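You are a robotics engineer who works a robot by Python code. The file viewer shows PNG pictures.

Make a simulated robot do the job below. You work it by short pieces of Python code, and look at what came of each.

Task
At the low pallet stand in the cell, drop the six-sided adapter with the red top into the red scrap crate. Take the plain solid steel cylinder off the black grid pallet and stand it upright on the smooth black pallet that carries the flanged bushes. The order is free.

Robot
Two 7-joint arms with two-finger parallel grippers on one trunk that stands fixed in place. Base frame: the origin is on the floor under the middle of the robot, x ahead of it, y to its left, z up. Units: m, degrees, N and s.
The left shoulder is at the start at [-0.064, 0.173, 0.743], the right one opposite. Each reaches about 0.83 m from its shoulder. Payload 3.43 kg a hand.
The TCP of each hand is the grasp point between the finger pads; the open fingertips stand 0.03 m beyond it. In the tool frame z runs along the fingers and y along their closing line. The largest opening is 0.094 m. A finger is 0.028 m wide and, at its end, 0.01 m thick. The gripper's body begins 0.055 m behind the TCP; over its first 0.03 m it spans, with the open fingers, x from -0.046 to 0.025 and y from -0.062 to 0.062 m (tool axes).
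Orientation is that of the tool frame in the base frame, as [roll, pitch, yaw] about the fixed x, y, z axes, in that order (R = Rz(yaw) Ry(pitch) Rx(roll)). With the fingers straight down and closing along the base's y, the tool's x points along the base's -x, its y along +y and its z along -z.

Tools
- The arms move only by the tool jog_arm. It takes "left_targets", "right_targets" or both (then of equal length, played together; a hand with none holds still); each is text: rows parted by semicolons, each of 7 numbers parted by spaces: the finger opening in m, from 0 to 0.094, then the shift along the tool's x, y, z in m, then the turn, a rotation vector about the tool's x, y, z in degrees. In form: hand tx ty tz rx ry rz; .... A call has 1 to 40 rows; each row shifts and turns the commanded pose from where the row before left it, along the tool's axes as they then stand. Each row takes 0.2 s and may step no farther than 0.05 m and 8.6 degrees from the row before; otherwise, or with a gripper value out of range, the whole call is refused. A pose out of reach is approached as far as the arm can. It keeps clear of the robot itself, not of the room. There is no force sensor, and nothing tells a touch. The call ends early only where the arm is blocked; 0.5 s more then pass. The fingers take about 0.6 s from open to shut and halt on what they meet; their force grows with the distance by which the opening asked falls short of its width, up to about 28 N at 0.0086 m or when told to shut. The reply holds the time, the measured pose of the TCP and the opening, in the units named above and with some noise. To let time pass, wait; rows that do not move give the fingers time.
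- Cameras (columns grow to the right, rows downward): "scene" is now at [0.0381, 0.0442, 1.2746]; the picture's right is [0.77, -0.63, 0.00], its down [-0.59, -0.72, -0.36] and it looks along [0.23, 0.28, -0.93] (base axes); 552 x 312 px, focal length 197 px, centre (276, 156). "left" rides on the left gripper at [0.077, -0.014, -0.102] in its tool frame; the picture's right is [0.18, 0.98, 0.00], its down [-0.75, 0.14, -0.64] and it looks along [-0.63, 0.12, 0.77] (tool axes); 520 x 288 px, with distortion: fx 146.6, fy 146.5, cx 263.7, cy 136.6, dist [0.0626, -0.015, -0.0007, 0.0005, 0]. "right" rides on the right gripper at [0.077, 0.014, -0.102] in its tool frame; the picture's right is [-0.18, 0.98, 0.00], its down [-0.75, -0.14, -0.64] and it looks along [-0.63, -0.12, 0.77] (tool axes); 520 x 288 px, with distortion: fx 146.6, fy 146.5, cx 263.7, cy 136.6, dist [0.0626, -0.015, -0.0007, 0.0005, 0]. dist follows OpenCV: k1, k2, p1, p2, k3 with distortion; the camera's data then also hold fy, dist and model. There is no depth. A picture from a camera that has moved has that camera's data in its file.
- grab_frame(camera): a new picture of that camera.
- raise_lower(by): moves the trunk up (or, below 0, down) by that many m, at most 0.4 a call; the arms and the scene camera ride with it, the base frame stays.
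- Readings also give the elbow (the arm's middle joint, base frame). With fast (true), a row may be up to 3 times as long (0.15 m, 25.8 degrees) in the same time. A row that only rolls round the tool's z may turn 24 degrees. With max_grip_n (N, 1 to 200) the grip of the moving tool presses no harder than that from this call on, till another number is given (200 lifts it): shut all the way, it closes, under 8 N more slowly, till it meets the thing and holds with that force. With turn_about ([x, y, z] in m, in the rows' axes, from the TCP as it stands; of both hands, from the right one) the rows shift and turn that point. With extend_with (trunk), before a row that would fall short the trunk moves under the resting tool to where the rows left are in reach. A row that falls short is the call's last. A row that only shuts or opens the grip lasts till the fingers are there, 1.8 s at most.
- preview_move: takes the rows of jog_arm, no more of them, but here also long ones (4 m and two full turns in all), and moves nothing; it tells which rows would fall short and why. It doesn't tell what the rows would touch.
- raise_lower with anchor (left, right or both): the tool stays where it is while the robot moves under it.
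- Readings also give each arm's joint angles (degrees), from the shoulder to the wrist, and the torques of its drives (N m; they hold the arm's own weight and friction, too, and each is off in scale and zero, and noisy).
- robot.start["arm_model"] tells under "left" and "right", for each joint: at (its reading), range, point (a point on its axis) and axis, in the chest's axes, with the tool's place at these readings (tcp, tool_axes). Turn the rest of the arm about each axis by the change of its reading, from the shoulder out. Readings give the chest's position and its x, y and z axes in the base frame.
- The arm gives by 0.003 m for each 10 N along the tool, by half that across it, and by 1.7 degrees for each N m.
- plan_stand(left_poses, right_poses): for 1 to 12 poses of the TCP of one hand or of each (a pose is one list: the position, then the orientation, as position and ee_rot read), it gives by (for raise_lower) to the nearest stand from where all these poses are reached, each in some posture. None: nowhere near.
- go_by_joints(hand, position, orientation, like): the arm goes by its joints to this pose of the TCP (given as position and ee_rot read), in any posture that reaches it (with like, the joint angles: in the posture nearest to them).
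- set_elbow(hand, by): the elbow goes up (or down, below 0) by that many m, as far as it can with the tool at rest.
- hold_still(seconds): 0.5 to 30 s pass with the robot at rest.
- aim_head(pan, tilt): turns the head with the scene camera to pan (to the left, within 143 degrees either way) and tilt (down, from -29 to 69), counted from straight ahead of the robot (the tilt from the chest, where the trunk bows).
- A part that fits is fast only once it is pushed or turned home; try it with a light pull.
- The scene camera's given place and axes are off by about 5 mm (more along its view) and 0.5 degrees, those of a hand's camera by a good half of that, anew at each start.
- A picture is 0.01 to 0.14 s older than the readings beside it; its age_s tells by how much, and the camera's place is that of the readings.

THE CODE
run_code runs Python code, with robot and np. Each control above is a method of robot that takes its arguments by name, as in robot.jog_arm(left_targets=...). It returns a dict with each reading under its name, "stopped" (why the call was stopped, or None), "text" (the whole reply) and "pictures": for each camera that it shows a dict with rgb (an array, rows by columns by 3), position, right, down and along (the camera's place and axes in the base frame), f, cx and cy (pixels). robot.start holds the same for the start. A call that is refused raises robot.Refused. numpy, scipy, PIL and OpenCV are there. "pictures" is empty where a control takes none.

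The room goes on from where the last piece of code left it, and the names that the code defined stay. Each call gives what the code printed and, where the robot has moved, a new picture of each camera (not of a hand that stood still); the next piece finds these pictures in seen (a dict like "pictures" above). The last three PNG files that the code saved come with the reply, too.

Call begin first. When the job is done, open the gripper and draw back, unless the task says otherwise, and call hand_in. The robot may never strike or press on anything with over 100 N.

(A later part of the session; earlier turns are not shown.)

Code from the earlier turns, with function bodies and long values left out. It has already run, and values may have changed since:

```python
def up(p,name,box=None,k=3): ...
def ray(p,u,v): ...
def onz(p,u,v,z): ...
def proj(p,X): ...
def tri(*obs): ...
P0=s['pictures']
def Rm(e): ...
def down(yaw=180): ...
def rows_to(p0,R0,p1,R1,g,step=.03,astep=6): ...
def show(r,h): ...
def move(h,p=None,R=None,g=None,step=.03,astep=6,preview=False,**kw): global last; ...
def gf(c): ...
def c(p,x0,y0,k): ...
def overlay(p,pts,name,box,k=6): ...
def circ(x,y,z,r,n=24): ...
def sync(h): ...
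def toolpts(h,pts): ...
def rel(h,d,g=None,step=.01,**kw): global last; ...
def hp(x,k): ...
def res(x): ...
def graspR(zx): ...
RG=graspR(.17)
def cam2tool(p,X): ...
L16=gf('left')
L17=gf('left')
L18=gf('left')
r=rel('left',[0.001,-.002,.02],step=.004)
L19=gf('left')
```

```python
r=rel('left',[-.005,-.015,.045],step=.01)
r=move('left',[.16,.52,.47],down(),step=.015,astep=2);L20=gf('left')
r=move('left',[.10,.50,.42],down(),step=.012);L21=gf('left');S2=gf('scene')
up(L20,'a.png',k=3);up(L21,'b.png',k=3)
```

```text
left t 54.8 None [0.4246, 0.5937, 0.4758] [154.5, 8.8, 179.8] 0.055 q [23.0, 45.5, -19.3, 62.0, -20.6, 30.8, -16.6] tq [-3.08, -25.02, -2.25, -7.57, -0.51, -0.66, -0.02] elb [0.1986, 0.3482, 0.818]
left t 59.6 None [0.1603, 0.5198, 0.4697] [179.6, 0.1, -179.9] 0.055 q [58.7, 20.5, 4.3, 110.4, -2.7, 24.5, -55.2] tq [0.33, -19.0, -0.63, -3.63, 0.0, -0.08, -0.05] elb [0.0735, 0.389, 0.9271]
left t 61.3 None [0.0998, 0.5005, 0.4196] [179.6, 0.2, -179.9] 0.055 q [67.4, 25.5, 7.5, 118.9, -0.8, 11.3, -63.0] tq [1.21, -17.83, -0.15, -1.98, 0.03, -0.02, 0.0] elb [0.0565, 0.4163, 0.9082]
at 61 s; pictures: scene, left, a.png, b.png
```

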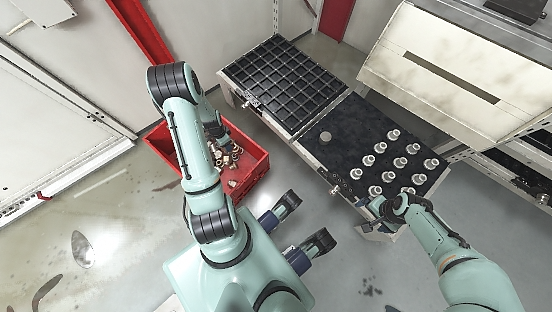

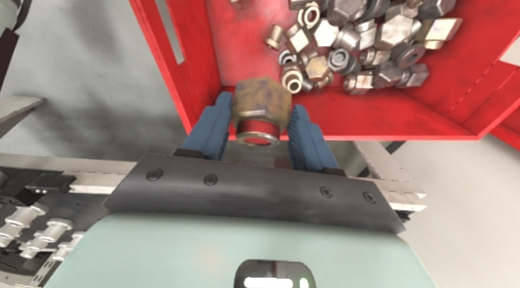

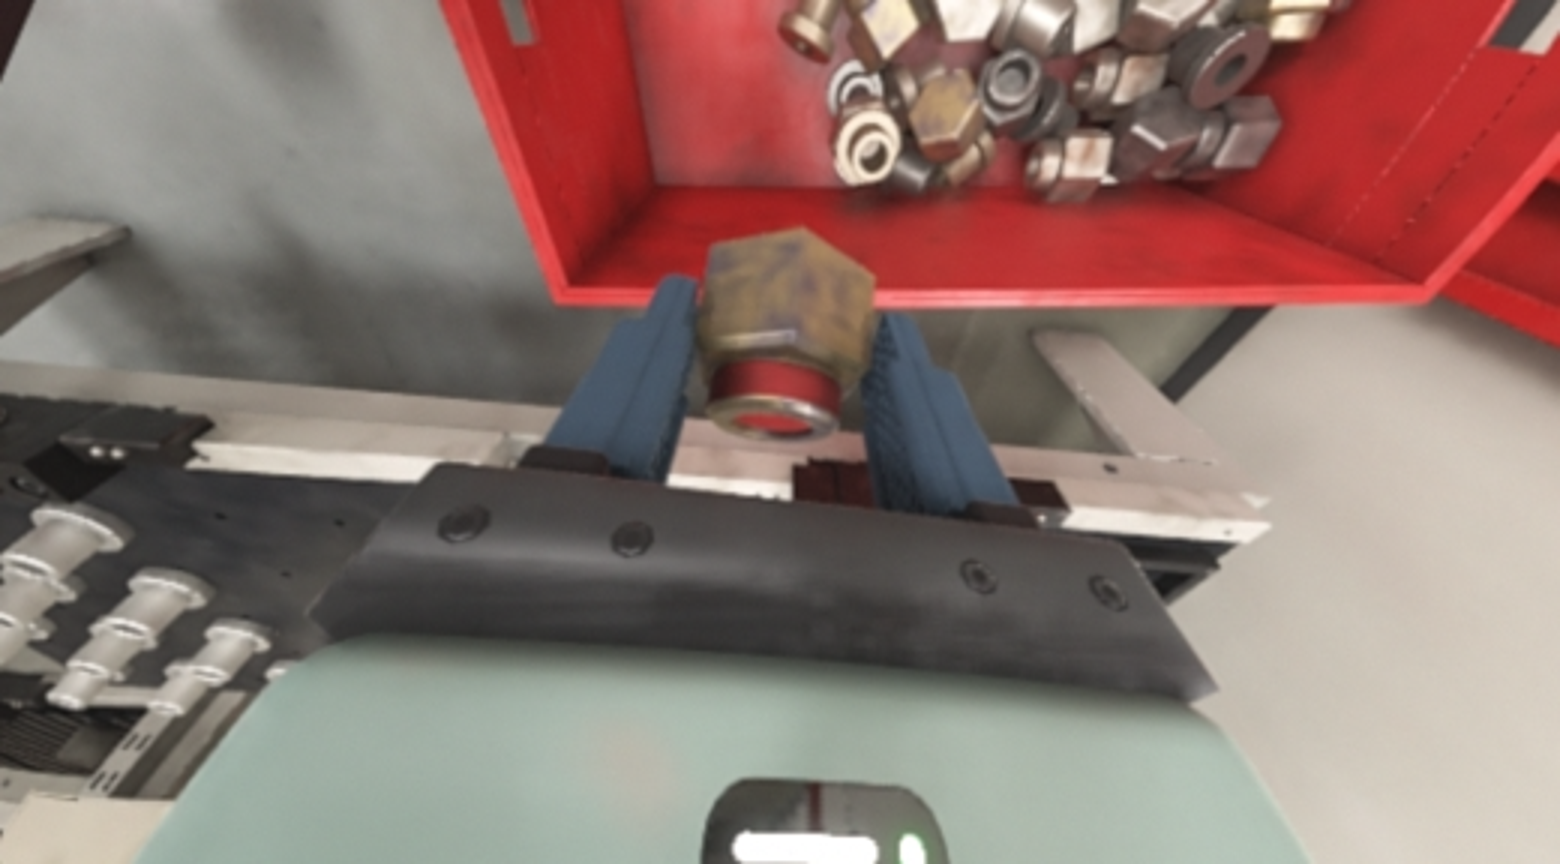

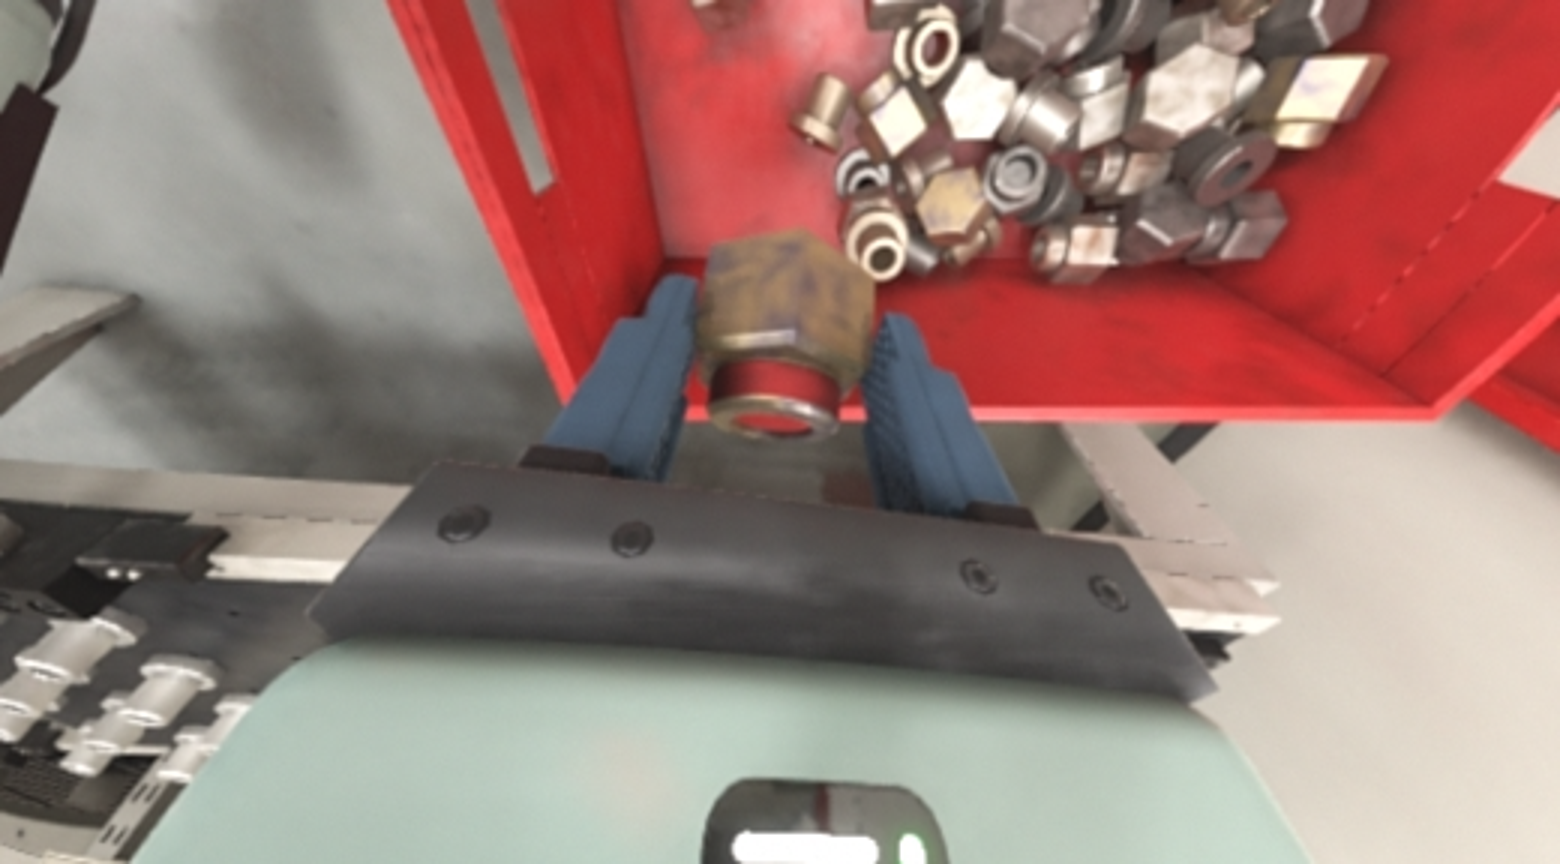

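```python
a20=c(L20,0,0,3);a21=c(L21,0,0,3);a0=c(P0['left'],0,0,3);s0=c(P0['scene'],0,0,3)
print('floor corner',tri(a20(655,185),a21(665,258),a0(673,243)))
print('rim far',tri(a20(1425,300),a21(1437,418),a0(1180,343)))
print('rim near',tri(a20(556,303),s0(808,463)))
print('bush',tri(a20(808,35),a21(818,128),a0(785,142),s0(700,498)))
print('ring',tri(a20(872,152),a21(882,257),a0(827,235),s0(705,440)))
print('lone',tri(a0(707,42),s0(697,552)))
print('hex',tri(a21(897,120),a0(838,145),s0(682,482)))
for q in[(390,0),(480,200),(560,400)]:print('rim edge',onz(*a21(*q),.26).round(3))
for p in[[.14,.45,.2],[.14,.45,.15],[.14,.45,.1]]: move('left',p,down(),preview=True)
```

```text
floor corner (array([0.2391, 0.3825, 0.0216]), [0.0007, 0.001, 0.001])
rim far (array([0.1483, 0.9599, 0.2812]), [0.0007, 0.0009, 0.0013])
rim near (array([0.2573, 0.3735, 0.2836]), [0.0035, 0.0035])
bush (array([0.0787, 0.5236, 0.0797]), [0.006, 0.0021, 0.0052, 0.0027])
ring (array([0.1476, 0.589 , 0.1547]), [0.0049, 0.0013, 0.0034, 0.0095])
lone (array([0.0044, 0.4303, 0.09  ]), [0.0022, 0.0022])
hex (array([0.0669, 0.5893, 0.06  ]), [0.0035, 0.0009, 0.0026])
rim edge [0.048 0.322 0.26 ]
rim edge [0.123 0.336 0.26 ]
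rim edge [0.259 0.356 0.26 ]
every row is in reach
every row is in reach
every row is in reach
at 61 s; pictures: scene
```

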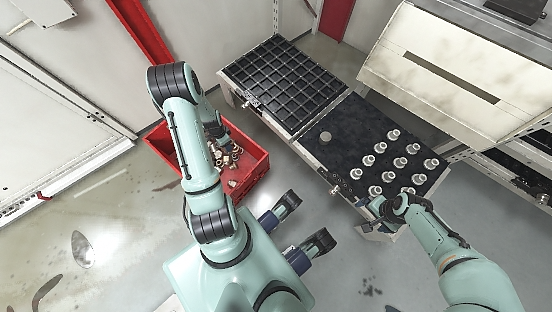

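```python
RC=down(190.5)
r=move('left',[.128,.463,.40],RC,step=.012,astep=3)
r=move('left',[.128,.463,.27],RC,step=.015);L22=gf('left');S3=gf('scene')
overlay(L22,circ(.128,.463,.02,.035),'a.png',(60,0,460,220),k=4)
up(S3,'b.png',(130,70,300,240),k=6)
```

```text
left t 62.8 None [0.1277, 0.464, 0.4004] [179.9, -0.1, -169.8] 0.055 q [53.9, 27.7, -0.7, 121.4, 3.4, 6.6, -50.0] tq [0.41, -17.89, -1.0, -0.95, 0.08, -0.03, -0.05] elb [0.091, 0.4042, 0.8954]
left t 65.0 None [0.128, 0.4638, 0.2695] [179.9, 0.0, -169.8] 0.055 q [54.7, 50.9, 0.3, 106.7, 2.5, -2.0, -49.4] tq [0.52, -19.24, -0.85, -0.58, -0.07, 0.08, 0.02] elb [0.1122, 0.444, 0.7747]
at 65 s; pictures: scene, left, a.png, b.png
```

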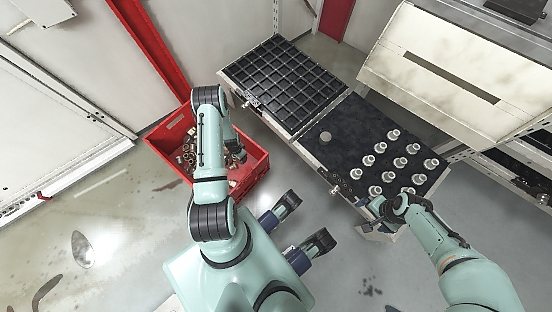

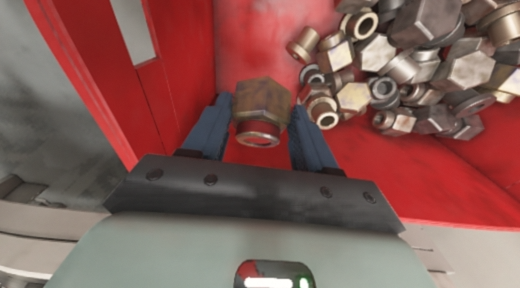

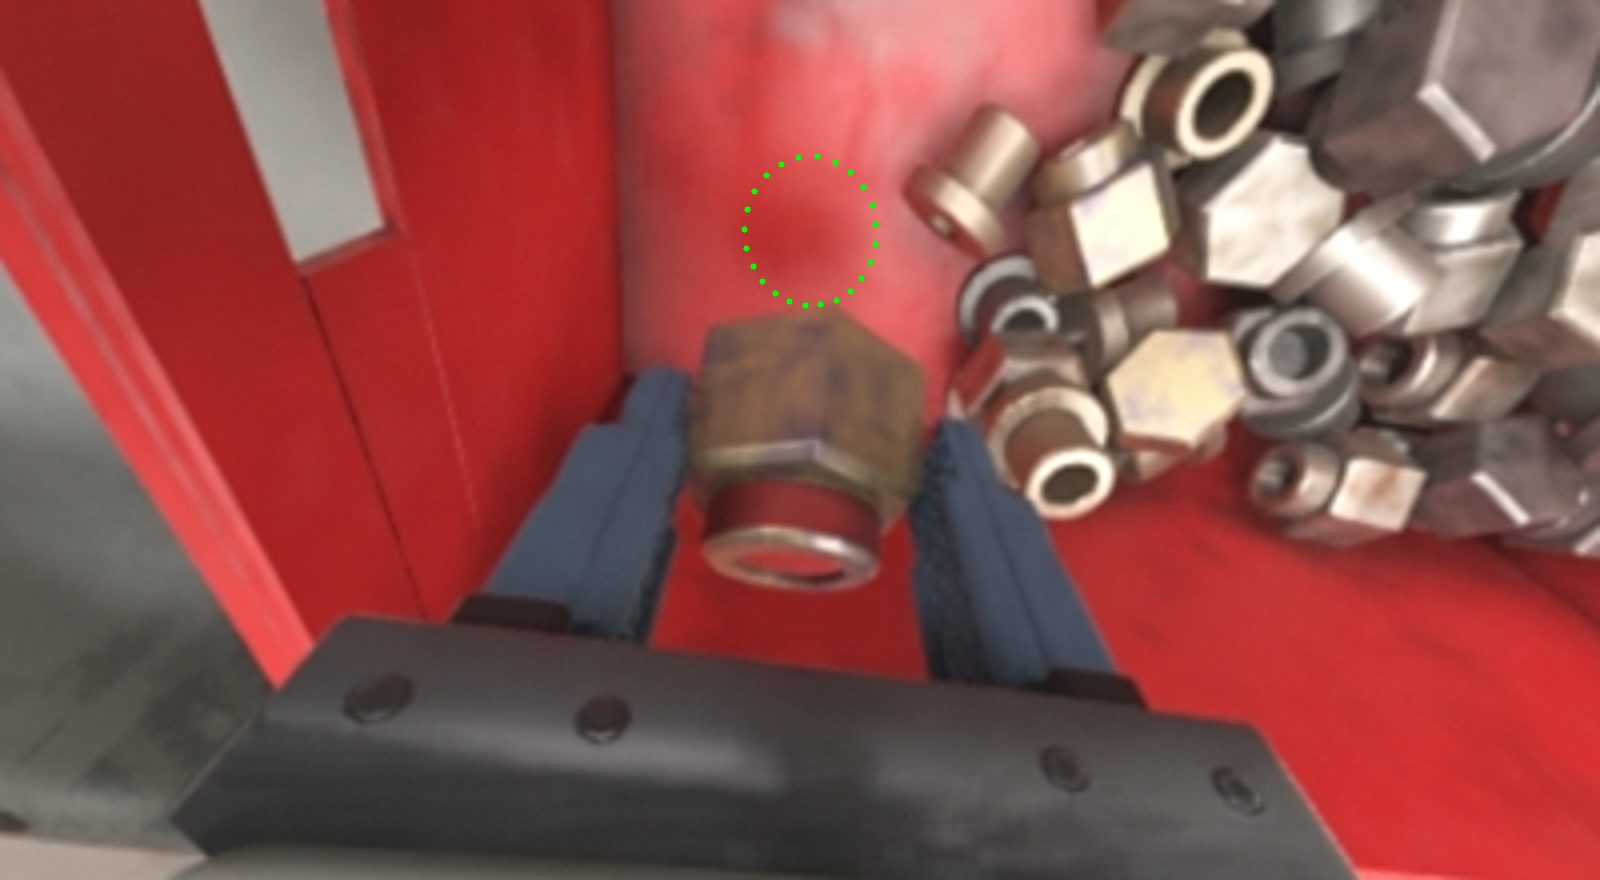

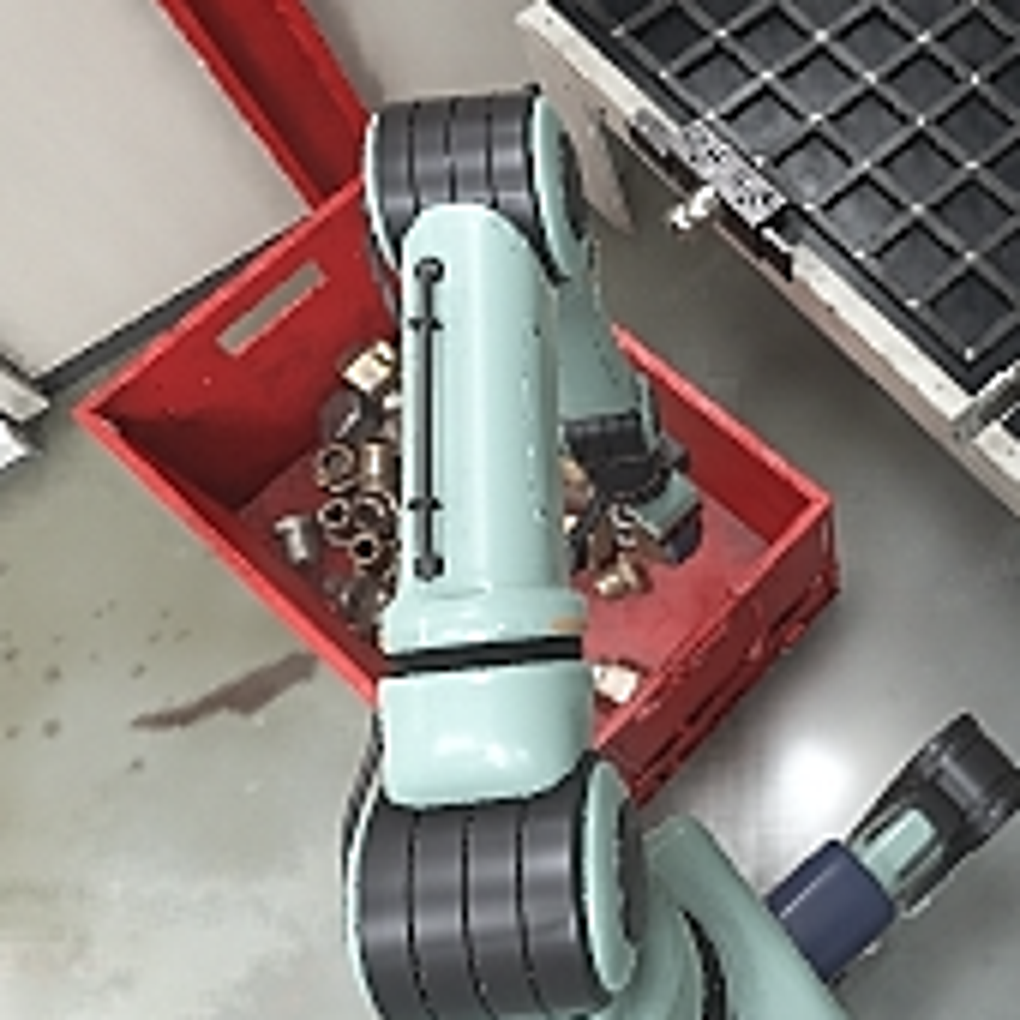

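```python
r=move('left',[.128,.460,.20],RC,step=.01)
r=move('left',[.128,.460,.135],RC,step=.008);L23=gf('left')
overlay(L23,circ(.128,.46,.02,.035),'a.png',(60,0,460,220),k=4)
```

```text
left t 67.0 None [0.1278, 0.4595, 0.1998] [179.9, -0.1, -169.8] 0.055 q [54.2, 63.4, 0.1, 95.4, 2.1, -3.2, -48.6] tq [-0.08, -19.01, -0.85, -0.41, -0.03, 0.06, 0.03] elb [0.1136, 0.4456, 0.7066]
left t 69.2 None [0.1284, 0.4617, 0.1356] [179.9, -0.1, -169.8] 0.055 q [54.1, 75.1, 0.0, 81.4, 1.6, -0.9, -48.1] tq [-0.1, -18.64, -0.71, -0.54, -0.04, 0.02, -0.01] elb [0.1116, 0.4368, 0.6376]
at 69 s; pictures: scene, left, a.png
```

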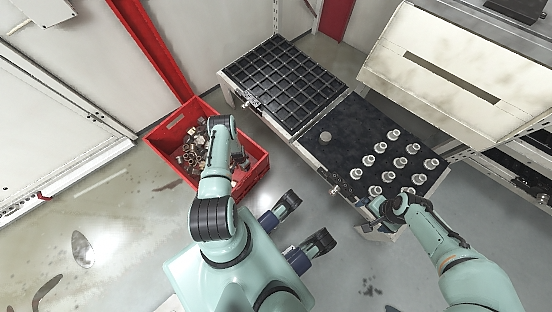

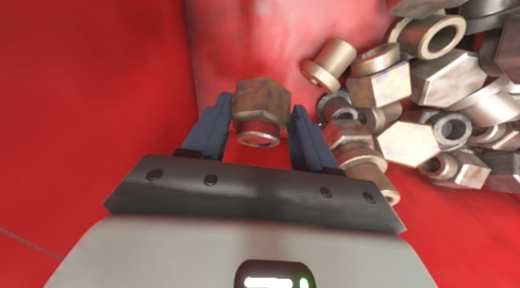

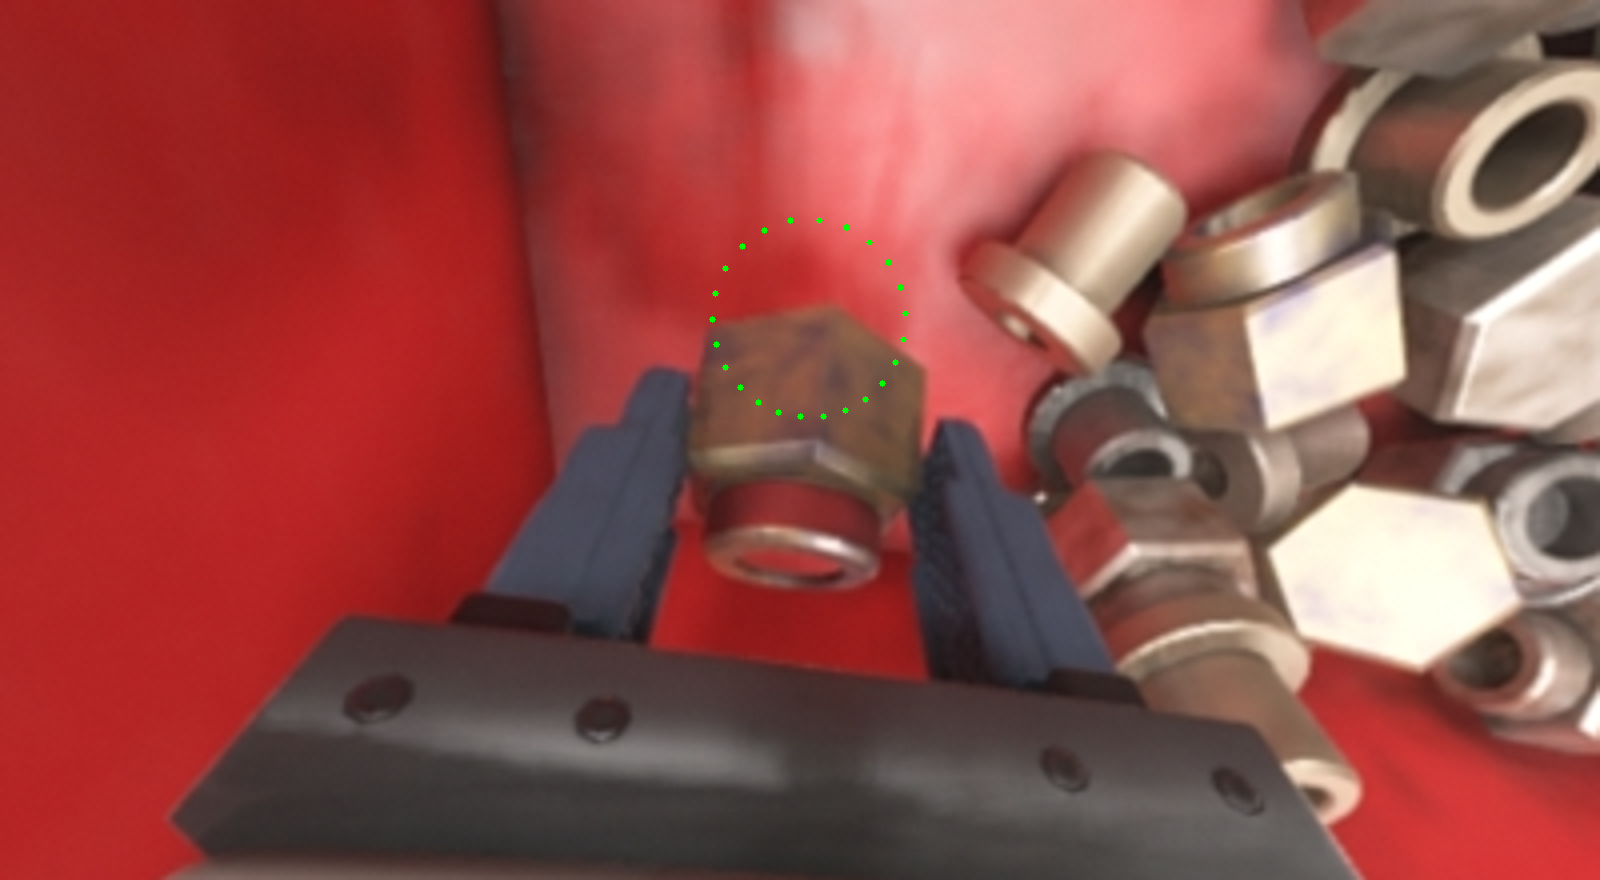

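```python
r=move('left',[.128,.460,.115],RC,step=.006)
r=rel('left',[0,0,0],g=.075)
r=robot.hold_still(seconds=1.0);last=r;L24=gf('left');up(L24,'a.png',k=2)
r=move('left',[.128,.460,.42],RC,step=.02);L25=gf('left');up(L25,'b.png',(130,0,430,170),k=5)
```

```text
left t 70.4 None [0.1264, 0.4608, 0.1154] [179.9, -0.1, -169.8] 0.055 q [54.1, 79.0, 0.0, 76.3, 1.5, 0.4, -47.9] tq [0.1, -18.6, -0.8, -0.57, -0.04, 0.0, -0.04] elb [0.1059, 0.4305, 0.6198]
left t 71.6 None [0.1265, 0.4611, 0.1156] [179.9, 0.0, -169.8] 0.0755 q [54.2, 79.0, 0.0, 76.2, 1.5, 0.5, -47.9] tq [0.23, -15.42, -0.63, -0.13, -0.05, 0.11, 0.0] elb [0.1059, 0.4305, 0.6198]
left t 76.2 None [0.1288, 0.4598, 0.4198] [179.9, 0.1, -169.3] 0.0755 q [53.7, 24.2, -0.2, 123.3, -0.3, 8.1, -45.4] tq [0.23, -15.33, -0.48, -0.53, -0.04, 0.17, 0.04] elb [0.086, 0.396, 0.9124]
at 76 s; pictures: scene, left, a.png, b.png
```

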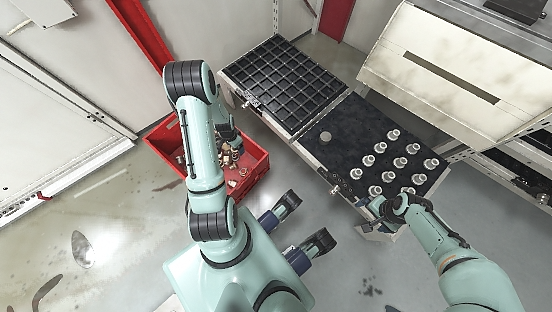

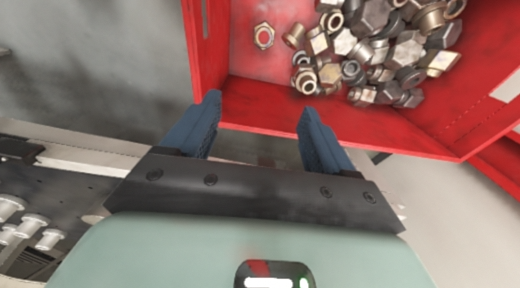

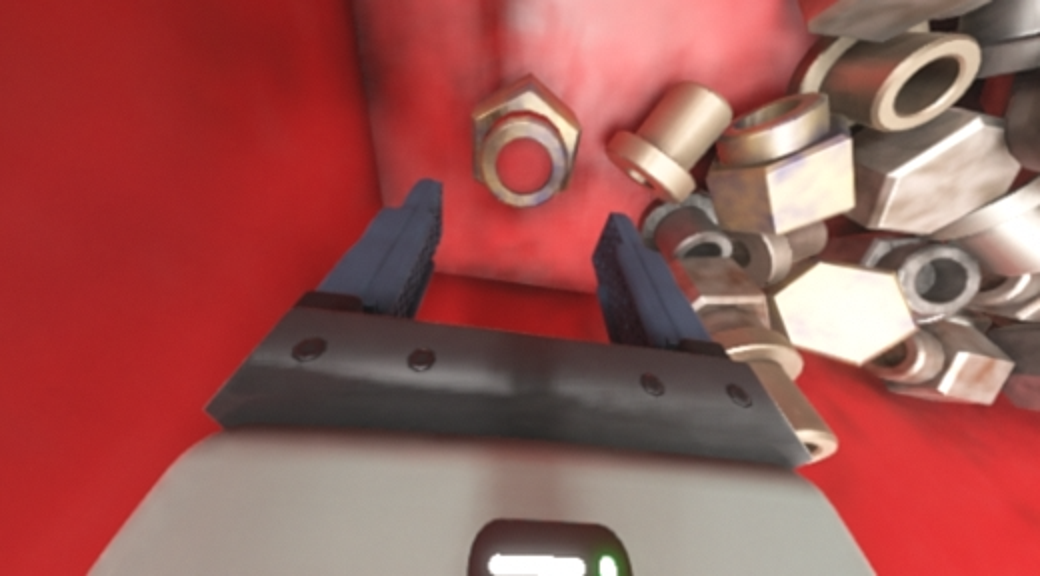

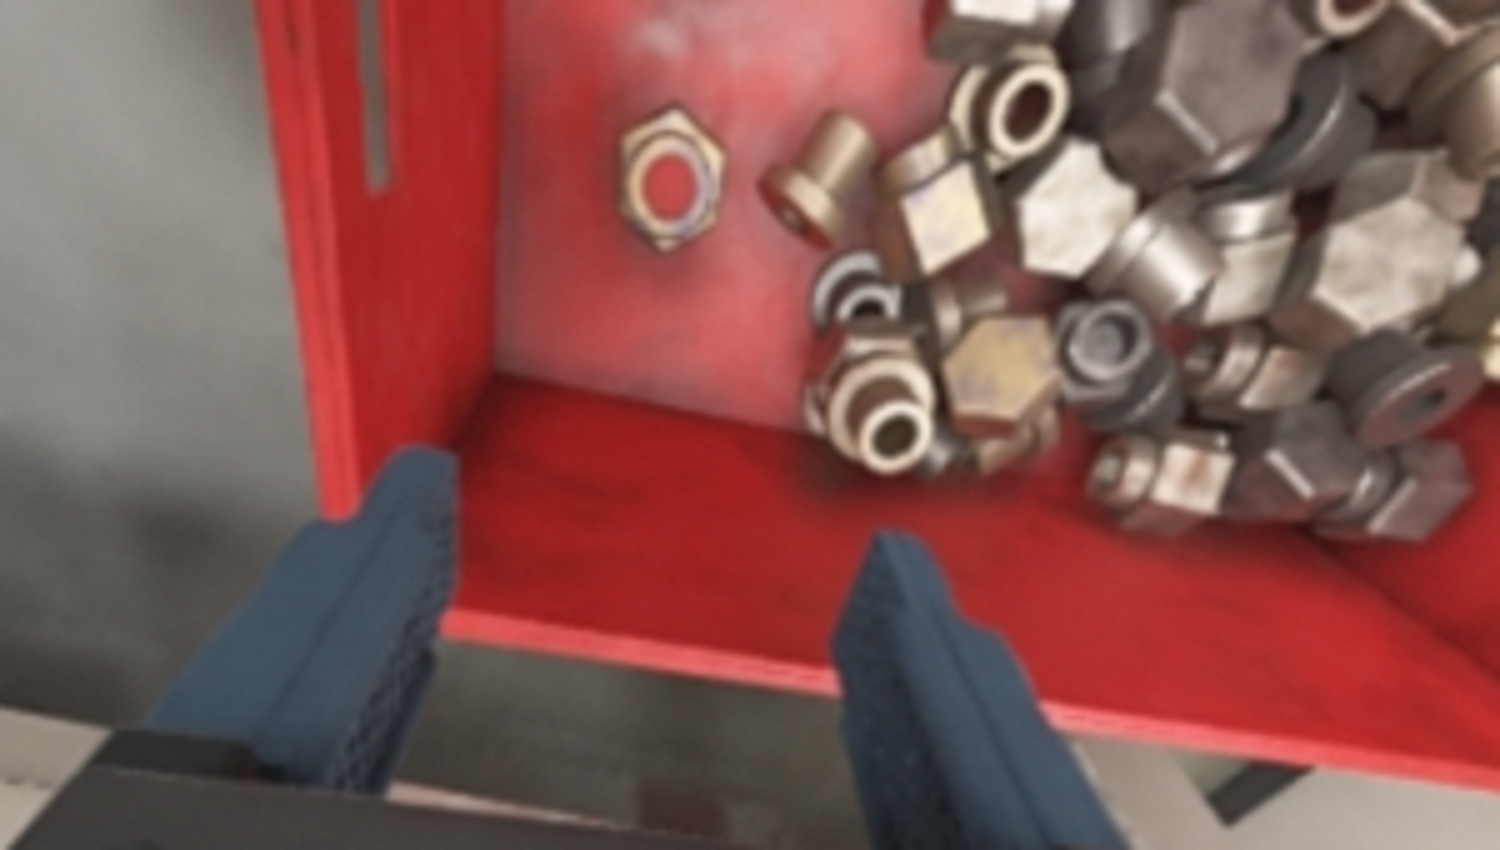

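```python
r=move('left',[.06,.52,.57],down(),g=.094)
r=move('right',[.30,-.05,.57],down())
S4=gf('scene')
overlay(S4,circ(.511,.233,.383,.028,12),'a.png',(200,60,460,230),k=6)
```

```text
left t 78.0 None [0.062, 0.5187, 0.569] [180.0, 0.1, -179.9] 0.0941 q [75.5, 1.9, 5.2, 120.6, 11.5, 34.5, -80.9] tq [1.12, -12.6, -1.86, -3.74, -0.08, 0.18, -0.01] elb [0.0227, 0.3216, 0.9962]
right t 79.1 None [0.3, -0.049, 0.5717] [-179.9, 0.1, -180.0] 0.094 q [-42.7, 22.5, -19.8, 117.2, -26.4, 39.5, 42.3] tq [-4.72, -8.91, 2.04, -4.22, 0.01, 0.07, 0.01] elb [0.1301, -0.1787, 0.9892]
at 79 s; pictures: scene, right, left, a.png
```

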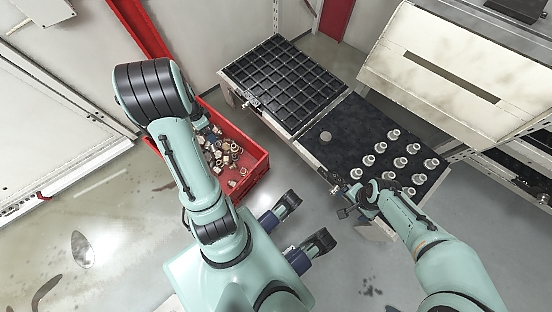

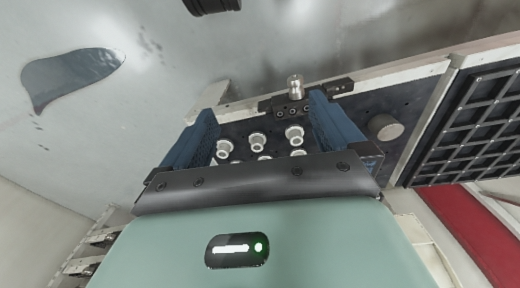

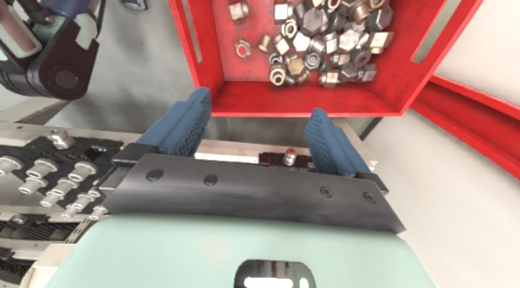

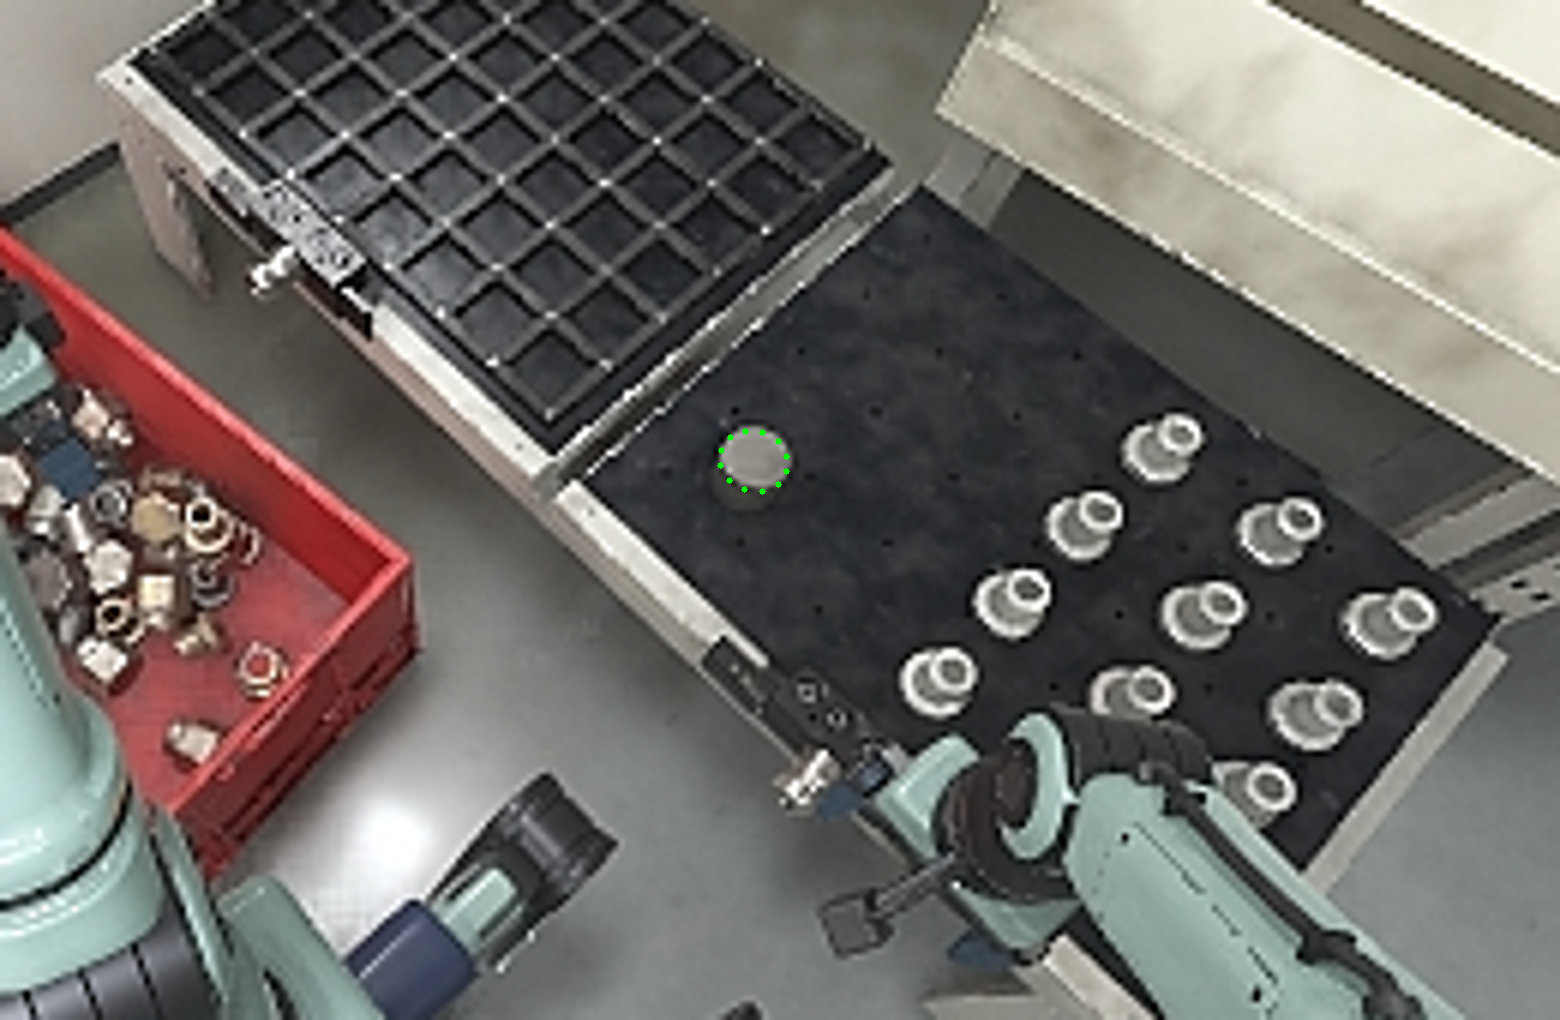

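Request:
hand_in()

```text
Handed in.
```

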